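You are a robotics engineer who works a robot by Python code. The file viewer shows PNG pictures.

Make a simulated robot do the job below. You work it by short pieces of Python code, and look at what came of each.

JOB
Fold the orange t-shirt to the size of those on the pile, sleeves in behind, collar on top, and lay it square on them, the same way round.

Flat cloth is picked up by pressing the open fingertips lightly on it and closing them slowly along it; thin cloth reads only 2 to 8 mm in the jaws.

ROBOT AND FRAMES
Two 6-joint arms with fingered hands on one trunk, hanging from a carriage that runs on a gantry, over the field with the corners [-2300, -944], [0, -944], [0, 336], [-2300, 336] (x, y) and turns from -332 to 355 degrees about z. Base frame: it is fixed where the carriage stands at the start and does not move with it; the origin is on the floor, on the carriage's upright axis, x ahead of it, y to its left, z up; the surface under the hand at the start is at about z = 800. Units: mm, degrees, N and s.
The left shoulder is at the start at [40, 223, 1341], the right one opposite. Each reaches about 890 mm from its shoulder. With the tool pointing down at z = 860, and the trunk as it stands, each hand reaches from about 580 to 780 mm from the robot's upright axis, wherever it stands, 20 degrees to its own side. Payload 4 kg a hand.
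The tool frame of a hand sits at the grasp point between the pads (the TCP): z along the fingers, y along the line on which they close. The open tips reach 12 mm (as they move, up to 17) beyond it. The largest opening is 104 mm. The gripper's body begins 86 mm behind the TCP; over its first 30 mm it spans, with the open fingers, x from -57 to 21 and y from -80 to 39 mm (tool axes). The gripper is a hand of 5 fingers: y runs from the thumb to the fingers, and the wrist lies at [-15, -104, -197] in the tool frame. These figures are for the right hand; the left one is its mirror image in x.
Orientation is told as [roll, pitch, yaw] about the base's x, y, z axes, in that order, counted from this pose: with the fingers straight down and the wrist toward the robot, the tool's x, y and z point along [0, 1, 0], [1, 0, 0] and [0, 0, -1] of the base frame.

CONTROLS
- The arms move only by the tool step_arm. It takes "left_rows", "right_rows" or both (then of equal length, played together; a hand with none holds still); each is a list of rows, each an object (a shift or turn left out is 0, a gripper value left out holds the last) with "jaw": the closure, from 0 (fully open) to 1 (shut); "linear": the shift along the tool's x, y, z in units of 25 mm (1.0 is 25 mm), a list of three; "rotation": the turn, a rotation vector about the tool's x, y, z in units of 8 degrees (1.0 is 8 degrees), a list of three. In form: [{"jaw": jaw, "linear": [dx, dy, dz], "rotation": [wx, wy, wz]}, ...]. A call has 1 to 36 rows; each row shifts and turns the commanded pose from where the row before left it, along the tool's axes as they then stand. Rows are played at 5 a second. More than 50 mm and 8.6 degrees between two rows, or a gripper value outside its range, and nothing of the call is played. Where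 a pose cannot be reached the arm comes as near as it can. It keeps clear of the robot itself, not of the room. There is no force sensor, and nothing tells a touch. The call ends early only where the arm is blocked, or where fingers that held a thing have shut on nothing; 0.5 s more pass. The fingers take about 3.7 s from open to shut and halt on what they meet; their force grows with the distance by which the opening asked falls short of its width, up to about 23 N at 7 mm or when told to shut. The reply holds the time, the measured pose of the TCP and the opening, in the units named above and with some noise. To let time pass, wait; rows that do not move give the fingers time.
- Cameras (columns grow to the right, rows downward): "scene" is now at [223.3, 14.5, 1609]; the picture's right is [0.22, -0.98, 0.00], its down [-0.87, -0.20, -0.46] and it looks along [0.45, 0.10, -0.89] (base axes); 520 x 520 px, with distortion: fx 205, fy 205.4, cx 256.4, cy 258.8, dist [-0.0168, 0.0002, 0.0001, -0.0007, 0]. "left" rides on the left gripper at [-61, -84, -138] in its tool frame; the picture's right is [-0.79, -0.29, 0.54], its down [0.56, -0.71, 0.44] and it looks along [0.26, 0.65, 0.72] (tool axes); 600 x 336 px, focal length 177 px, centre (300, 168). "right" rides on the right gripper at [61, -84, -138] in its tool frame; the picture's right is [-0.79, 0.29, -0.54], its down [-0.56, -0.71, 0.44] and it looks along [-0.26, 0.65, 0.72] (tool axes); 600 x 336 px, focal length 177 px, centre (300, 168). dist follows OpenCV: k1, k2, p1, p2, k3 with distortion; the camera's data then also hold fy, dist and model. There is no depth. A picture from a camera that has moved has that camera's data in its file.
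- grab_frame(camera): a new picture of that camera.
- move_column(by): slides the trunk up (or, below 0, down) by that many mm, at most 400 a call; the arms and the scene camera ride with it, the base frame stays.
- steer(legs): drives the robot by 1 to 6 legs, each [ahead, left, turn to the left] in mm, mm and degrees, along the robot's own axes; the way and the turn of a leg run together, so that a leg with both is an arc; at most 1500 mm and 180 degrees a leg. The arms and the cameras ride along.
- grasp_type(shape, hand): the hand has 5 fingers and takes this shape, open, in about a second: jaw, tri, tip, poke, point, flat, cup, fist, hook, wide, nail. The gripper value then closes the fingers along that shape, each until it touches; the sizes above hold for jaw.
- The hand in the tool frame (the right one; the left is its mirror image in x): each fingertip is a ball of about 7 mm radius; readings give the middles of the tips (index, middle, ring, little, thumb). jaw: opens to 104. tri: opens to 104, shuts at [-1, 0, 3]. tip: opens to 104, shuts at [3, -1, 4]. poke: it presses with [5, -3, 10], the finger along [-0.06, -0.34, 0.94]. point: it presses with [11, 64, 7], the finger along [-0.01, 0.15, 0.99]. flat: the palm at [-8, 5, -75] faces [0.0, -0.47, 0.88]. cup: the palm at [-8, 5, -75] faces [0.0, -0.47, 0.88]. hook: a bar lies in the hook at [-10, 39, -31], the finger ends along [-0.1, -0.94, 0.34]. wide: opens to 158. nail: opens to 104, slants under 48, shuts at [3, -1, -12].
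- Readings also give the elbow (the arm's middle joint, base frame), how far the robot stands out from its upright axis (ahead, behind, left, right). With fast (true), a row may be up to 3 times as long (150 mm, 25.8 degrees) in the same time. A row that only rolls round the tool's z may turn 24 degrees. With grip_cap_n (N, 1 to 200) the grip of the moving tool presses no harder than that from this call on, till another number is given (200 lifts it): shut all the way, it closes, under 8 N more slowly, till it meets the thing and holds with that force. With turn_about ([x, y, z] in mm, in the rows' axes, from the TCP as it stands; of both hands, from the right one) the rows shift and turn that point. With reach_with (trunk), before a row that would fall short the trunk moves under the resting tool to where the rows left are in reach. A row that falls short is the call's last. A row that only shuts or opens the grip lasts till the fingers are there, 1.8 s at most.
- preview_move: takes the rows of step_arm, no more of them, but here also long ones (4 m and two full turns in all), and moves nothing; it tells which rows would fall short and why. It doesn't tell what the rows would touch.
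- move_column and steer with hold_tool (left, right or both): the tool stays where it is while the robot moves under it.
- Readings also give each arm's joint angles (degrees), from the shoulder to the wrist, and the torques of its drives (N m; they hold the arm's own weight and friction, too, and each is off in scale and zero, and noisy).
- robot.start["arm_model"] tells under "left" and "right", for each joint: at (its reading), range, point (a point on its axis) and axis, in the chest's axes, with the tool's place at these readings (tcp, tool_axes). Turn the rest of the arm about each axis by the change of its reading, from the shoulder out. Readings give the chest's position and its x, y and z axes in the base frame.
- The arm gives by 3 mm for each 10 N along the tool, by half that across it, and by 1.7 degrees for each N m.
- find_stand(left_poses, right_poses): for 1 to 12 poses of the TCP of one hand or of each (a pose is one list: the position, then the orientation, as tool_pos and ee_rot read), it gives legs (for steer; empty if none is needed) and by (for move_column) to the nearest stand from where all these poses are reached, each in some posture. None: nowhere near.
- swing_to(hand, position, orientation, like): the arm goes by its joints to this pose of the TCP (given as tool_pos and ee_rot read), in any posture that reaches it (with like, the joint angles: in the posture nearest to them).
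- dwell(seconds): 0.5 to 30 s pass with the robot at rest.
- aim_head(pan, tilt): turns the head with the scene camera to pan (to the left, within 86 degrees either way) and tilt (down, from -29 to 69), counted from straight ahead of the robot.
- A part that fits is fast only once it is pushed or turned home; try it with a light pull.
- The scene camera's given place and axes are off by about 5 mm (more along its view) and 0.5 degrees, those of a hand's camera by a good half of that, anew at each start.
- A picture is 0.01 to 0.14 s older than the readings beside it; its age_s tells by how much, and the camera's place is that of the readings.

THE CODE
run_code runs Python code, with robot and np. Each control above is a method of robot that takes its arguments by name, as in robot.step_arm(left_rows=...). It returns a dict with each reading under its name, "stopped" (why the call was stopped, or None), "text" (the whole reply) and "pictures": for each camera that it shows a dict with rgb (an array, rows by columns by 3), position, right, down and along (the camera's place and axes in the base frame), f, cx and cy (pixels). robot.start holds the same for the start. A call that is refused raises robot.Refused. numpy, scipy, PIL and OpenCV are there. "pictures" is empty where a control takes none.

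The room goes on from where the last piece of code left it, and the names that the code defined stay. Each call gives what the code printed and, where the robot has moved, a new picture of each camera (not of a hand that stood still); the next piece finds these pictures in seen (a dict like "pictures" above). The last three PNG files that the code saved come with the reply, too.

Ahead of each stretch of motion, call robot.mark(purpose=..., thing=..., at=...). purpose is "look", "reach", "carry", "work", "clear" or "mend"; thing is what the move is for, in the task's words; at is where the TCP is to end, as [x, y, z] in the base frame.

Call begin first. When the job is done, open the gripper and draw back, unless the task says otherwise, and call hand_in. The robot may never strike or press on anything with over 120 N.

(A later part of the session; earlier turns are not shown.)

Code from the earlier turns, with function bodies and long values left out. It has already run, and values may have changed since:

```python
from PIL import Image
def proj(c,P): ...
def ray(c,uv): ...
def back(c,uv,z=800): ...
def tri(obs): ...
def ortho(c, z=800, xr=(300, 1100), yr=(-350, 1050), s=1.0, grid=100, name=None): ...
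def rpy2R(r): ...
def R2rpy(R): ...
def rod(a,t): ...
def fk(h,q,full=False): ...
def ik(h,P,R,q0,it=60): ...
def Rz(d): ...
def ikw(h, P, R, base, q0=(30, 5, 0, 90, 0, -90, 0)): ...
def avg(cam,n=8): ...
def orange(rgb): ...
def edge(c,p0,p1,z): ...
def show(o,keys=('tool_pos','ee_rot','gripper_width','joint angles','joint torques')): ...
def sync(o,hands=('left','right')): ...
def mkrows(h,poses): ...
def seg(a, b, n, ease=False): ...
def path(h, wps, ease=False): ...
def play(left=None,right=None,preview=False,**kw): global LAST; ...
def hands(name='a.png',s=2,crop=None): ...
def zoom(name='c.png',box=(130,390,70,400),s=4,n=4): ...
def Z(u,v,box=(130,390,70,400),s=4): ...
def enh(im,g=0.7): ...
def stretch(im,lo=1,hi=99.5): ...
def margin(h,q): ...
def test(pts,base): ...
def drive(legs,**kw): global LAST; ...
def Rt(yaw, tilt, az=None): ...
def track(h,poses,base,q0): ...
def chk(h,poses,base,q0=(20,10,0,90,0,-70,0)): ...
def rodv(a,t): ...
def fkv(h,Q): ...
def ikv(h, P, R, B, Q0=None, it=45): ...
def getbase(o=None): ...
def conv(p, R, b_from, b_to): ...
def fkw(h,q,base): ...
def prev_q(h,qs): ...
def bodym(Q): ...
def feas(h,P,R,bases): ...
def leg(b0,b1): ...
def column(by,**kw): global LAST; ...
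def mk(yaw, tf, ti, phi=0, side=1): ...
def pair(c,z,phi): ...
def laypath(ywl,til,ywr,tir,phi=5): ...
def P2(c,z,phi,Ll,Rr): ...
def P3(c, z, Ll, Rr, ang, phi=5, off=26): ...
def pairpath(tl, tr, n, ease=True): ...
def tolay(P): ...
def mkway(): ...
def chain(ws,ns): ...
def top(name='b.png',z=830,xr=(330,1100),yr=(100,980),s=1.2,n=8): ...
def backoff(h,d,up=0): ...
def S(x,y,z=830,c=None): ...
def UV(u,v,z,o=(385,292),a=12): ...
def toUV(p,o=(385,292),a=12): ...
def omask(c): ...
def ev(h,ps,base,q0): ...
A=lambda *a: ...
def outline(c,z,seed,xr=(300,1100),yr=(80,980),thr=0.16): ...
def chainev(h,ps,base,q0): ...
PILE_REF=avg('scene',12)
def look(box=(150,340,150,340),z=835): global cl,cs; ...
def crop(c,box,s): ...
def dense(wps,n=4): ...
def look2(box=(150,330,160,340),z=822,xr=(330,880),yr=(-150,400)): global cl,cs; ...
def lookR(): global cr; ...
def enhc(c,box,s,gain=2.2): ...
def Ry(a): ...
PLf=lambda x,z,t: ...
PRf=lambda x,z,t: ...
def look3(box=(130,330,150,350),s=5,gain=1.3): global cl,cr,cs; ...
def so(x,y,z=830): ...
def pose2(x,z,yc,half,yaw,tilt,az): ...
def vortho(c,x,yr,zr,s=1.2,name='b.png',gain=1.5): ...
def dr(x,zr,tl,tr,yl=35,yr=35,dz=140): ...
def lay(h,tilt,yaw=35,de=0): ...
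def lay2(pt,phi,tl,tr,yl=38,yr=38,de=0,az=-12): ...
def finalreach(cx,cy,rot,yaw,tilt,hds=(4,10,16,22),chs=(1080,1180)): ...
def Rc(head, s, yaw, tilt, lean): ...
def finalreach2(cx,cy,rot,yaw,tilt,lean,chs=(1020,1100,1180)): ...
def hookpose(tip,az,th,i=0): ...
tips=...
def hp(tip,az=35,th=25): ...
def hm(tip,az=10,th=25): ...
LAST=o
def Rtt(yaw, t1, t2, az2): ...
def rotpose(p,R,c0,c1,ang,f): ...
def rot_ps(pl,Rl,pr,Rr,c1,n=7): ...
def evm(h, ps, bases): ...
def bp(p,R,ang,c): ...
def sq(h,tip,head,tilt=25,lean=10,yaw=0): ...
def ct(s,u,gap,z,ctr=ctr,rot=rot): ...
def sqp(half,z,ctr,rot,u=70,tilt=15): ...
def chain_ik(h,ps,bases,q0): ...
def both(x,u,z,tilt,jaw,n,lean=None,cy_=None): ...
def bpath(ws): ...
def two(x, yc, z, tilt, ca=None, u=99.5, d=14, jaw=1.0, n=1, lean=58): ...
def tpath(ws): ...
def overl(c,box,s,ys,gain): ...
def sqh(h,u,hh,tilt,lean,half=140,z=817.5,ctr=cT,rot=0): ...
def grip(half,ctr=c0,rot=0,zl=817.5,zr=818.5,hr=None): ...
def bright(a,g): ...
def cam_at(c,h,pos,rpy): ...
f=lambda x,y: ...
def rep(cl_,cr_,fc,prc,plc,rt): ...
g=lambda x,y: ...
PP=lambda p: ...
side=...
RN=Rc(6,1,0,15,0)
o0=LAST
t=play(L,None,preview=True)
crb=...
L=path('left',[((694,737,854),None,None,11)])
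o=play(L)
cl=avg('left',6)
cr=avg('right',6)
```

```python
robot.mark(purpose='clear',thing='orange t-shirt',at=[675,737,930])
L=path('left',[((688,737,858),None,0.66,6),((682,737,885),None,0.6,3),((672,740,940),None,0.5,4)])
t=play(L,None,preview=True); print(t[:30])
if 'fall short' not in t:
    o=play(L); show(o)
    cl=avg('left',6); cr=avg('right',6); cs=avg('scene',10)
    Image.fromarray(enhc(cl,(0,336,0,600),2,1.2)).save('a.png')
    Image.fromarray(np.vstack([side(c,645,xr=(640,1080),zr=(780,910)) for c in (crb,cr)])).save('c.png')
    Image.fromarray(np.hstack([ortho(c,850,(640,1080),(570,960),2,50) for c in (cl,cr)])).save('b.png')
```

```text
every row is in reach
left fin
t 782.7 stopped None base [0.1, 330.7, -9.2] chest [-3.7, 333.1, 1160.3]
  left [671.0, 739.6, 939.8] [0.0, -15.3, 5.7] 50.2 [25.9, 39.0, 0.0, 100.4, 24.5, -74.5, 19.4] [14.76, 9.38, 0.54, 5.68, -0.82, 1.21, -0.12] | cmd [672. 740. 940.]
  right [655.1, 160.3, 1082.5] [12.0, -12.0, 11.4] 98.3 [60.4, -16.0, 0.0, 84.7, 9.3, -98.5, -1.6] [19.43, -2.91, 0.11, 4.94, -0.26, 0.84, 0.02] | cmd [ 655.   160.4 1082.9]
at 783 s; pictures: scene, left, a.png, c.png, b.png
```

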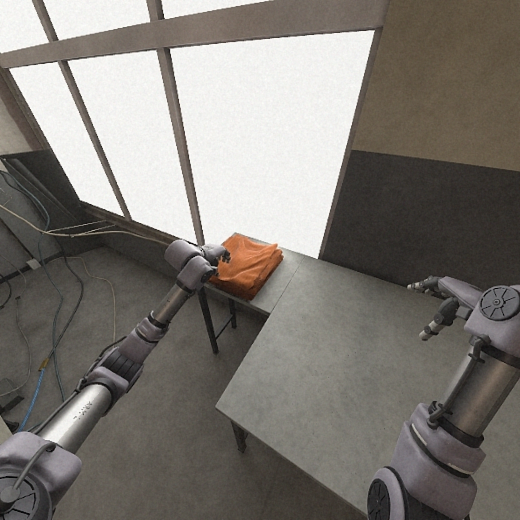

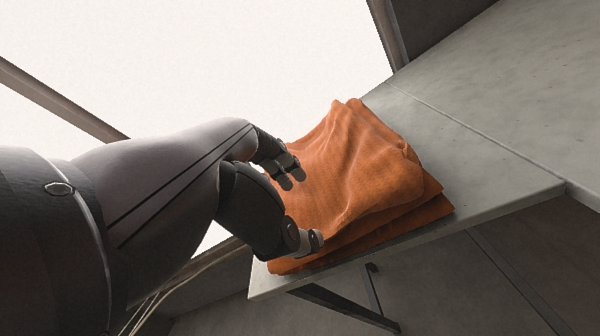

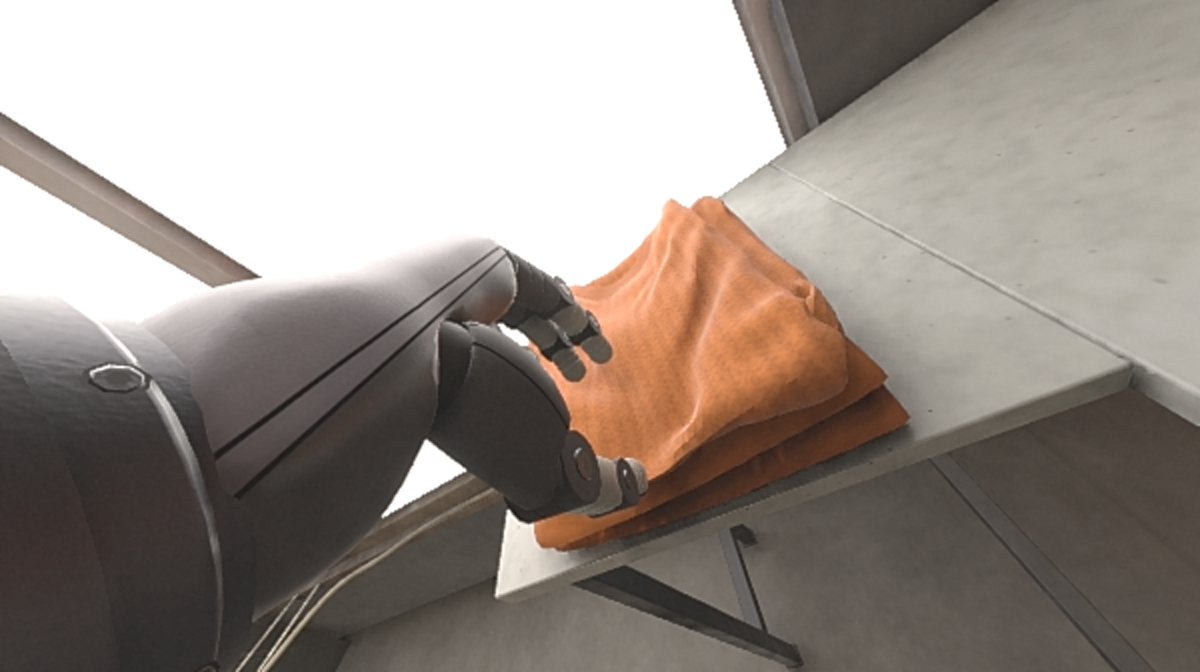

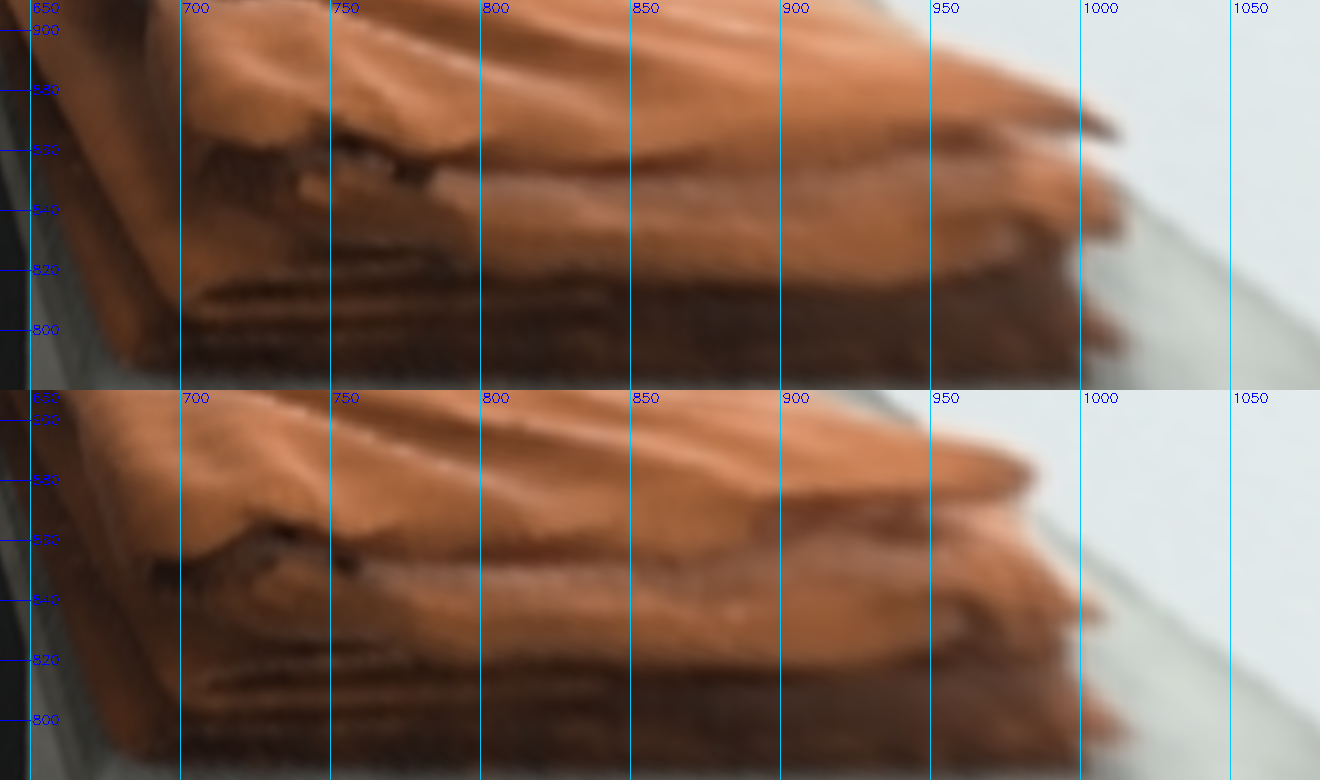

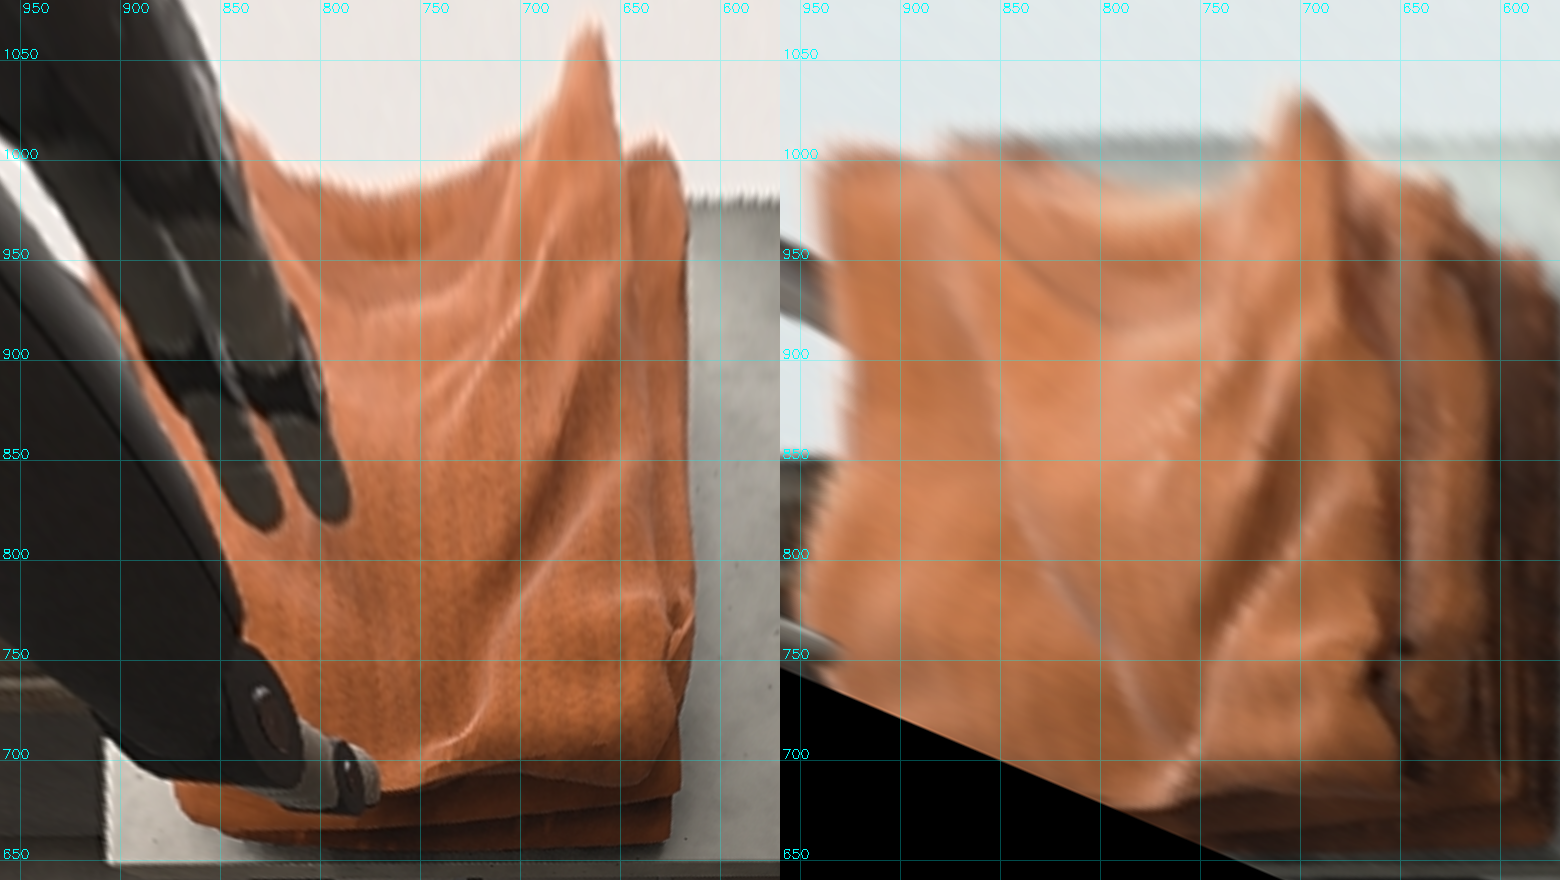

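```python
robot.mark(purpose='clear',thing='orange t-shirt and pile',at=[690,850,1250])
L=path('left',[((695,850,1000),Rc(18,1,0,15,14),0.0,10)],ease=True)
t=play(L,None,preview=True); print(t[:30])
if 'fall short' not in t:
    o=play(L); o=column(240); show(o)
    cl=avg('left',10); cr=avg('right',8); cs=avg('scene',16); print(cl['position'])
    Image.fromarray(np.hstack([ortho(c,850,(640,1080),(570,960),1.6,50) for c in (cl,cr,cs)])).save('a.png')
    Image.fromarray(enhc(cl,(180,336,280,520),5,1.0)).save('b.png')
    uv=proj(cs,A(850,760,840)); u_,v_=int(uv[0]),int(uv[1])
    Image.fromarray(enhc(cs,(v_-50,v_+50,u_-60,u_+60),9,1.0)).save('c.png')
```

```text
every row is in reach
left fin
t 788.7 stopped None base [0.1, 330.7, -9.2] chest [-3.7, 333.2, 1399.2]
  left [693.8, 849.3, 1239.1] [-14.1, -14.9, 17.8] 100.0 [34.9, 52.7, 0.0, 83.9, 43.3, -67.7, 23.7] [15.04, 13.2, 0.73, 6.02, -0.71, 1.18, -0.14] | cmd [ 693.8  849.3 1239.1]
  right [655.0, 160.4, 1321.6] [12.0, -12.0, 11.4] 98.3 [60.4, -16.0, 0.0, 84.7, 9.3, -98.6, -1.6] [19.71, -2.36, 0.19, 4.8, -0.22, 0.76, 0.05] | cmd [ 655.   160.4 1321.6]
[ 588.2  788.3 1360.5]
at 789 s; pictures: scene, right, left, a.png, b.png, c.png
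```

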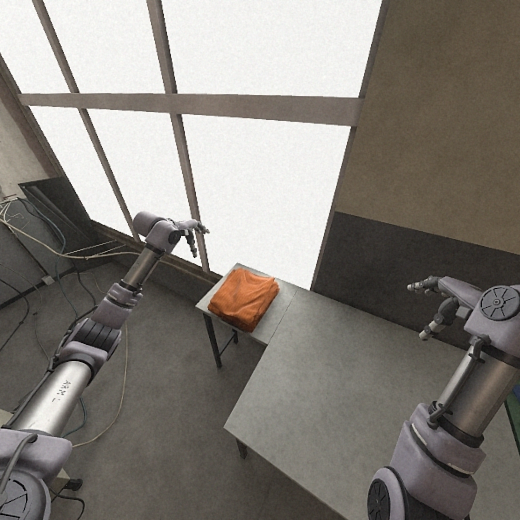

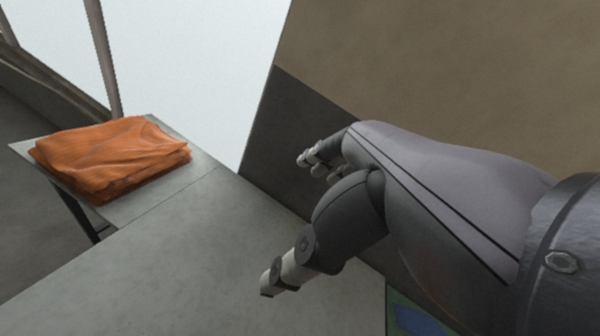

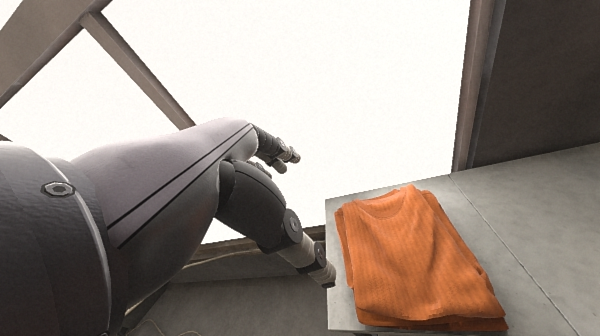

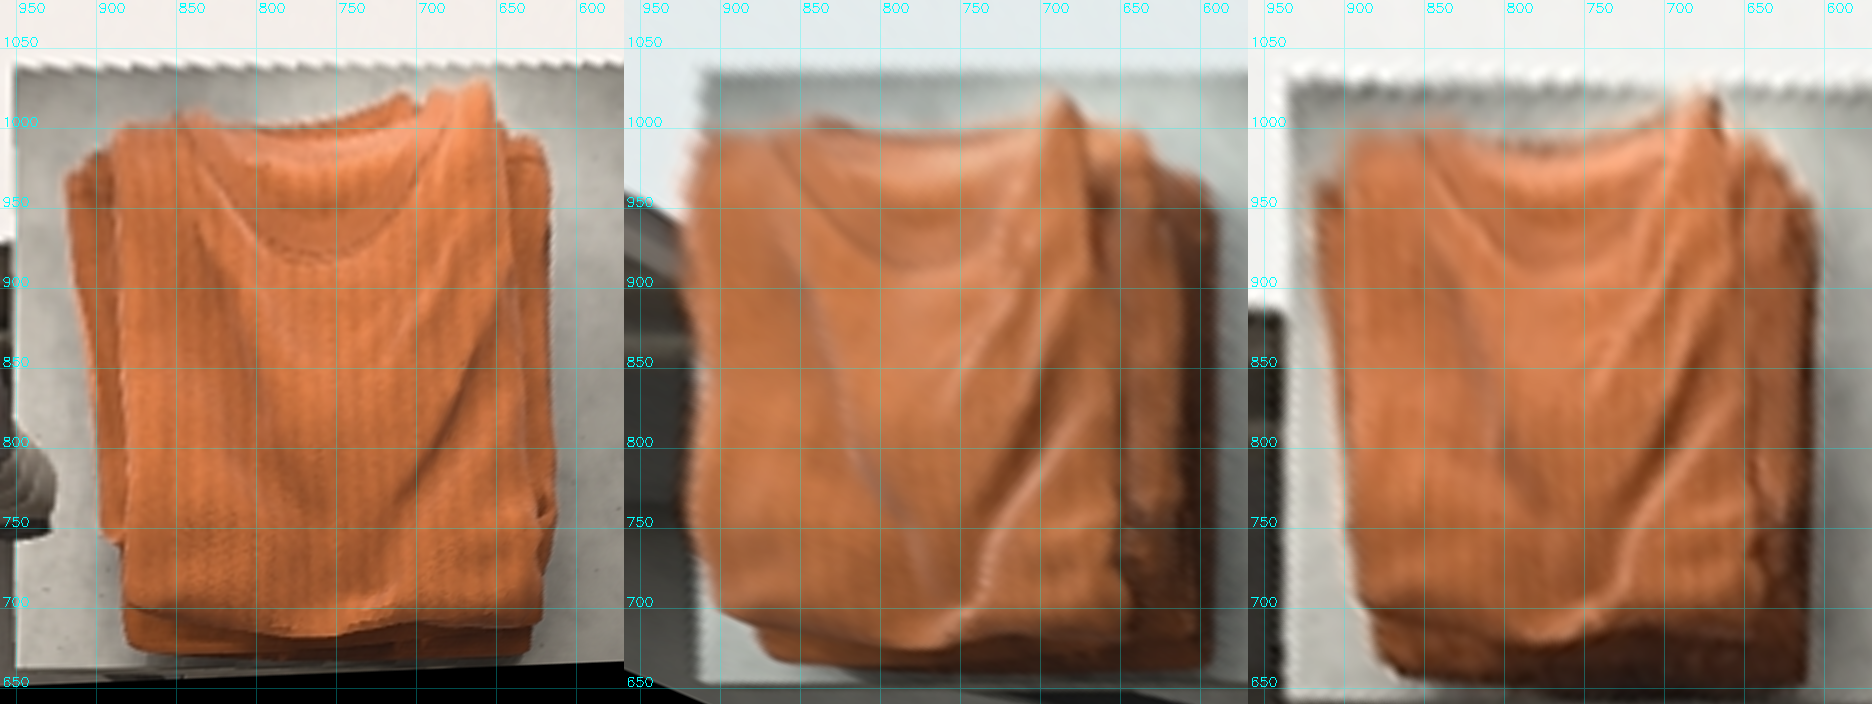

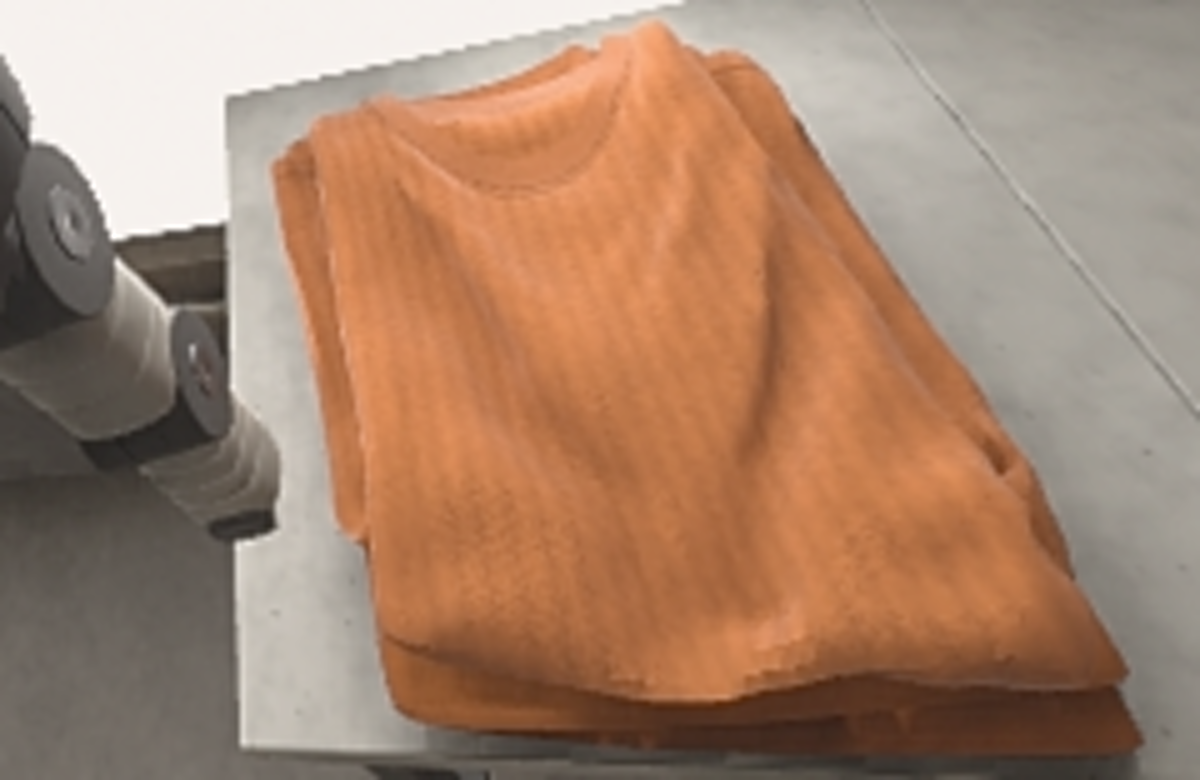

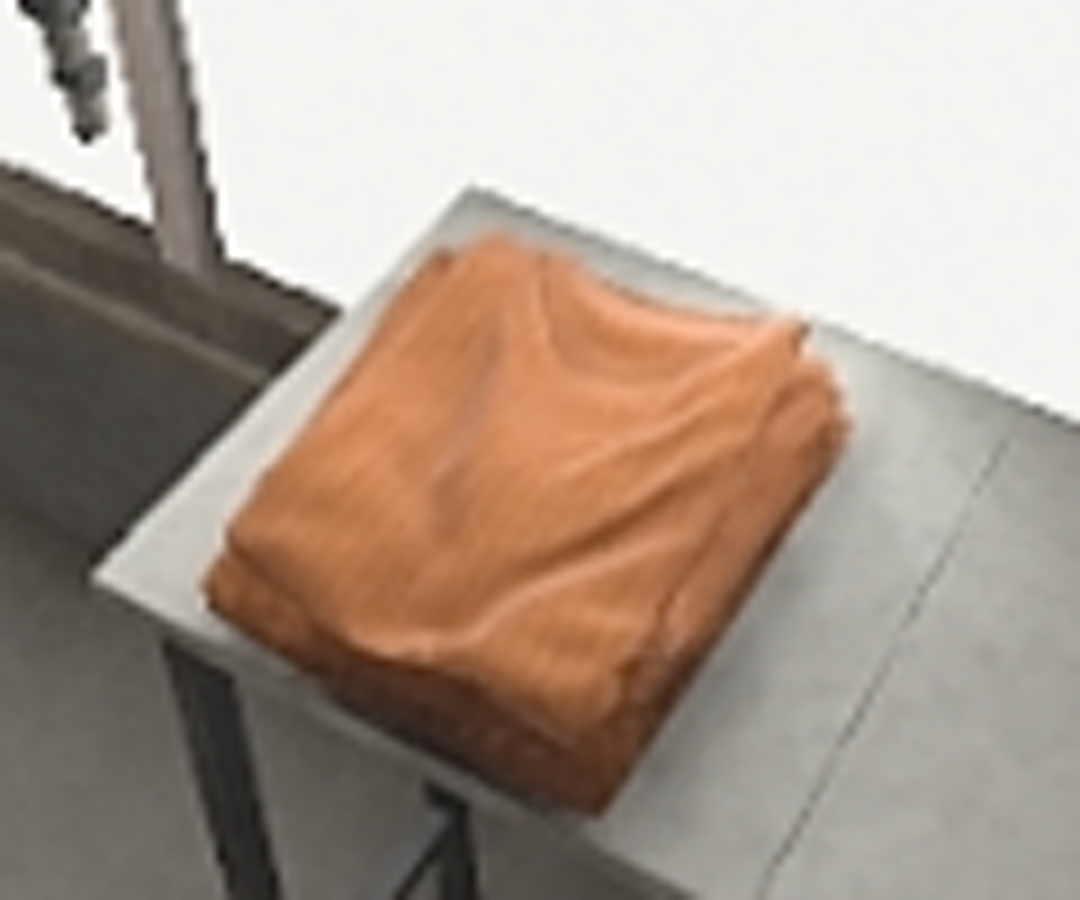

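```python
a0=ortho(cl,850,(640,1080),(570,960),2,0)
robot.dwell(seconds=3)
cl=avg('left',10); a1=ortho(cl,850,(640,1080),(570,960),2,0)
m=lambda a:(a[...,0].astype(int)-a[...,2].astype(int)>55)
print('changed outline px',(m(a0)^m(a1)).sum(),'of',m(a0).sum(),'mean diff',np.abs(a0.astype(int)-a1).mean())
Image.fromarray(np.hstack([ortho(PILE_REF,835,(640,1080),(570,960),2,50),ortho(cl,845,(640,1080),(570,960),2,50)])).save('a.png')
```

```text
changed outline px 767 of 373815 mean diff 2.0242365967365967
at 792 s; pictures: scene, a.png
```

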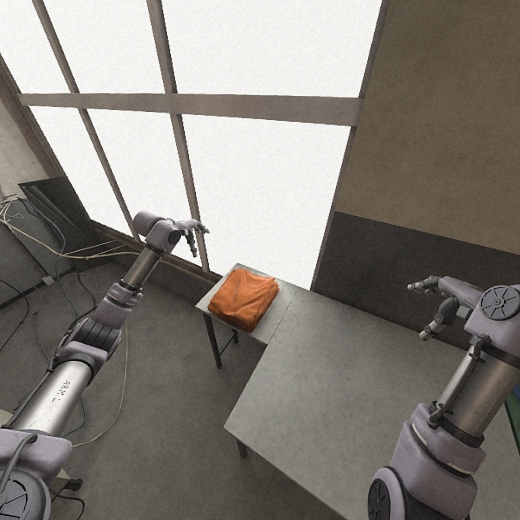

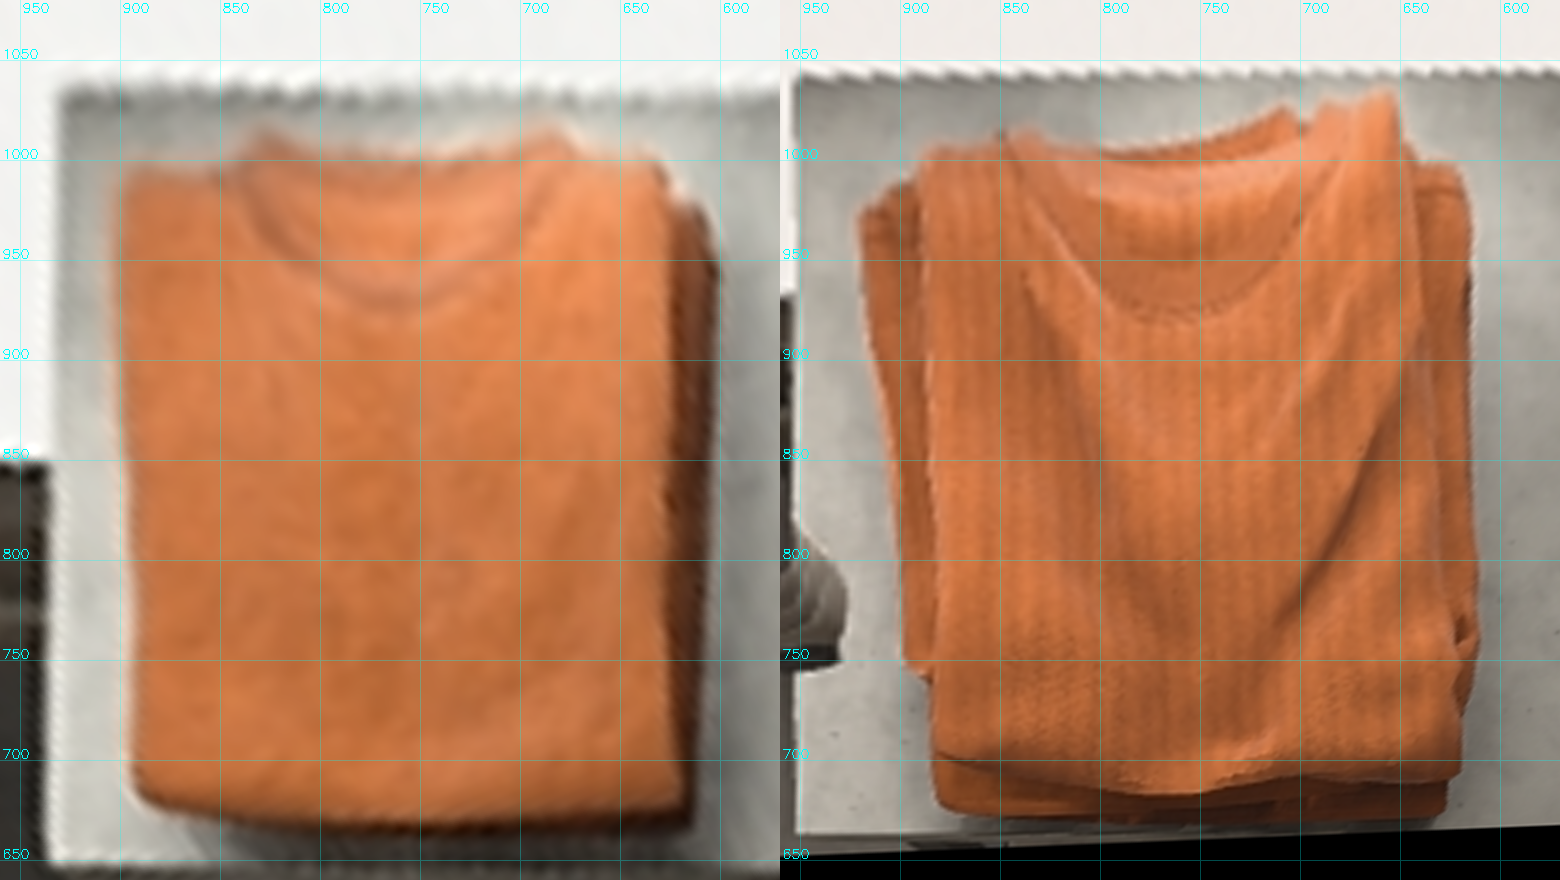

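Request:
hand_in()

```text
Handed in.
```

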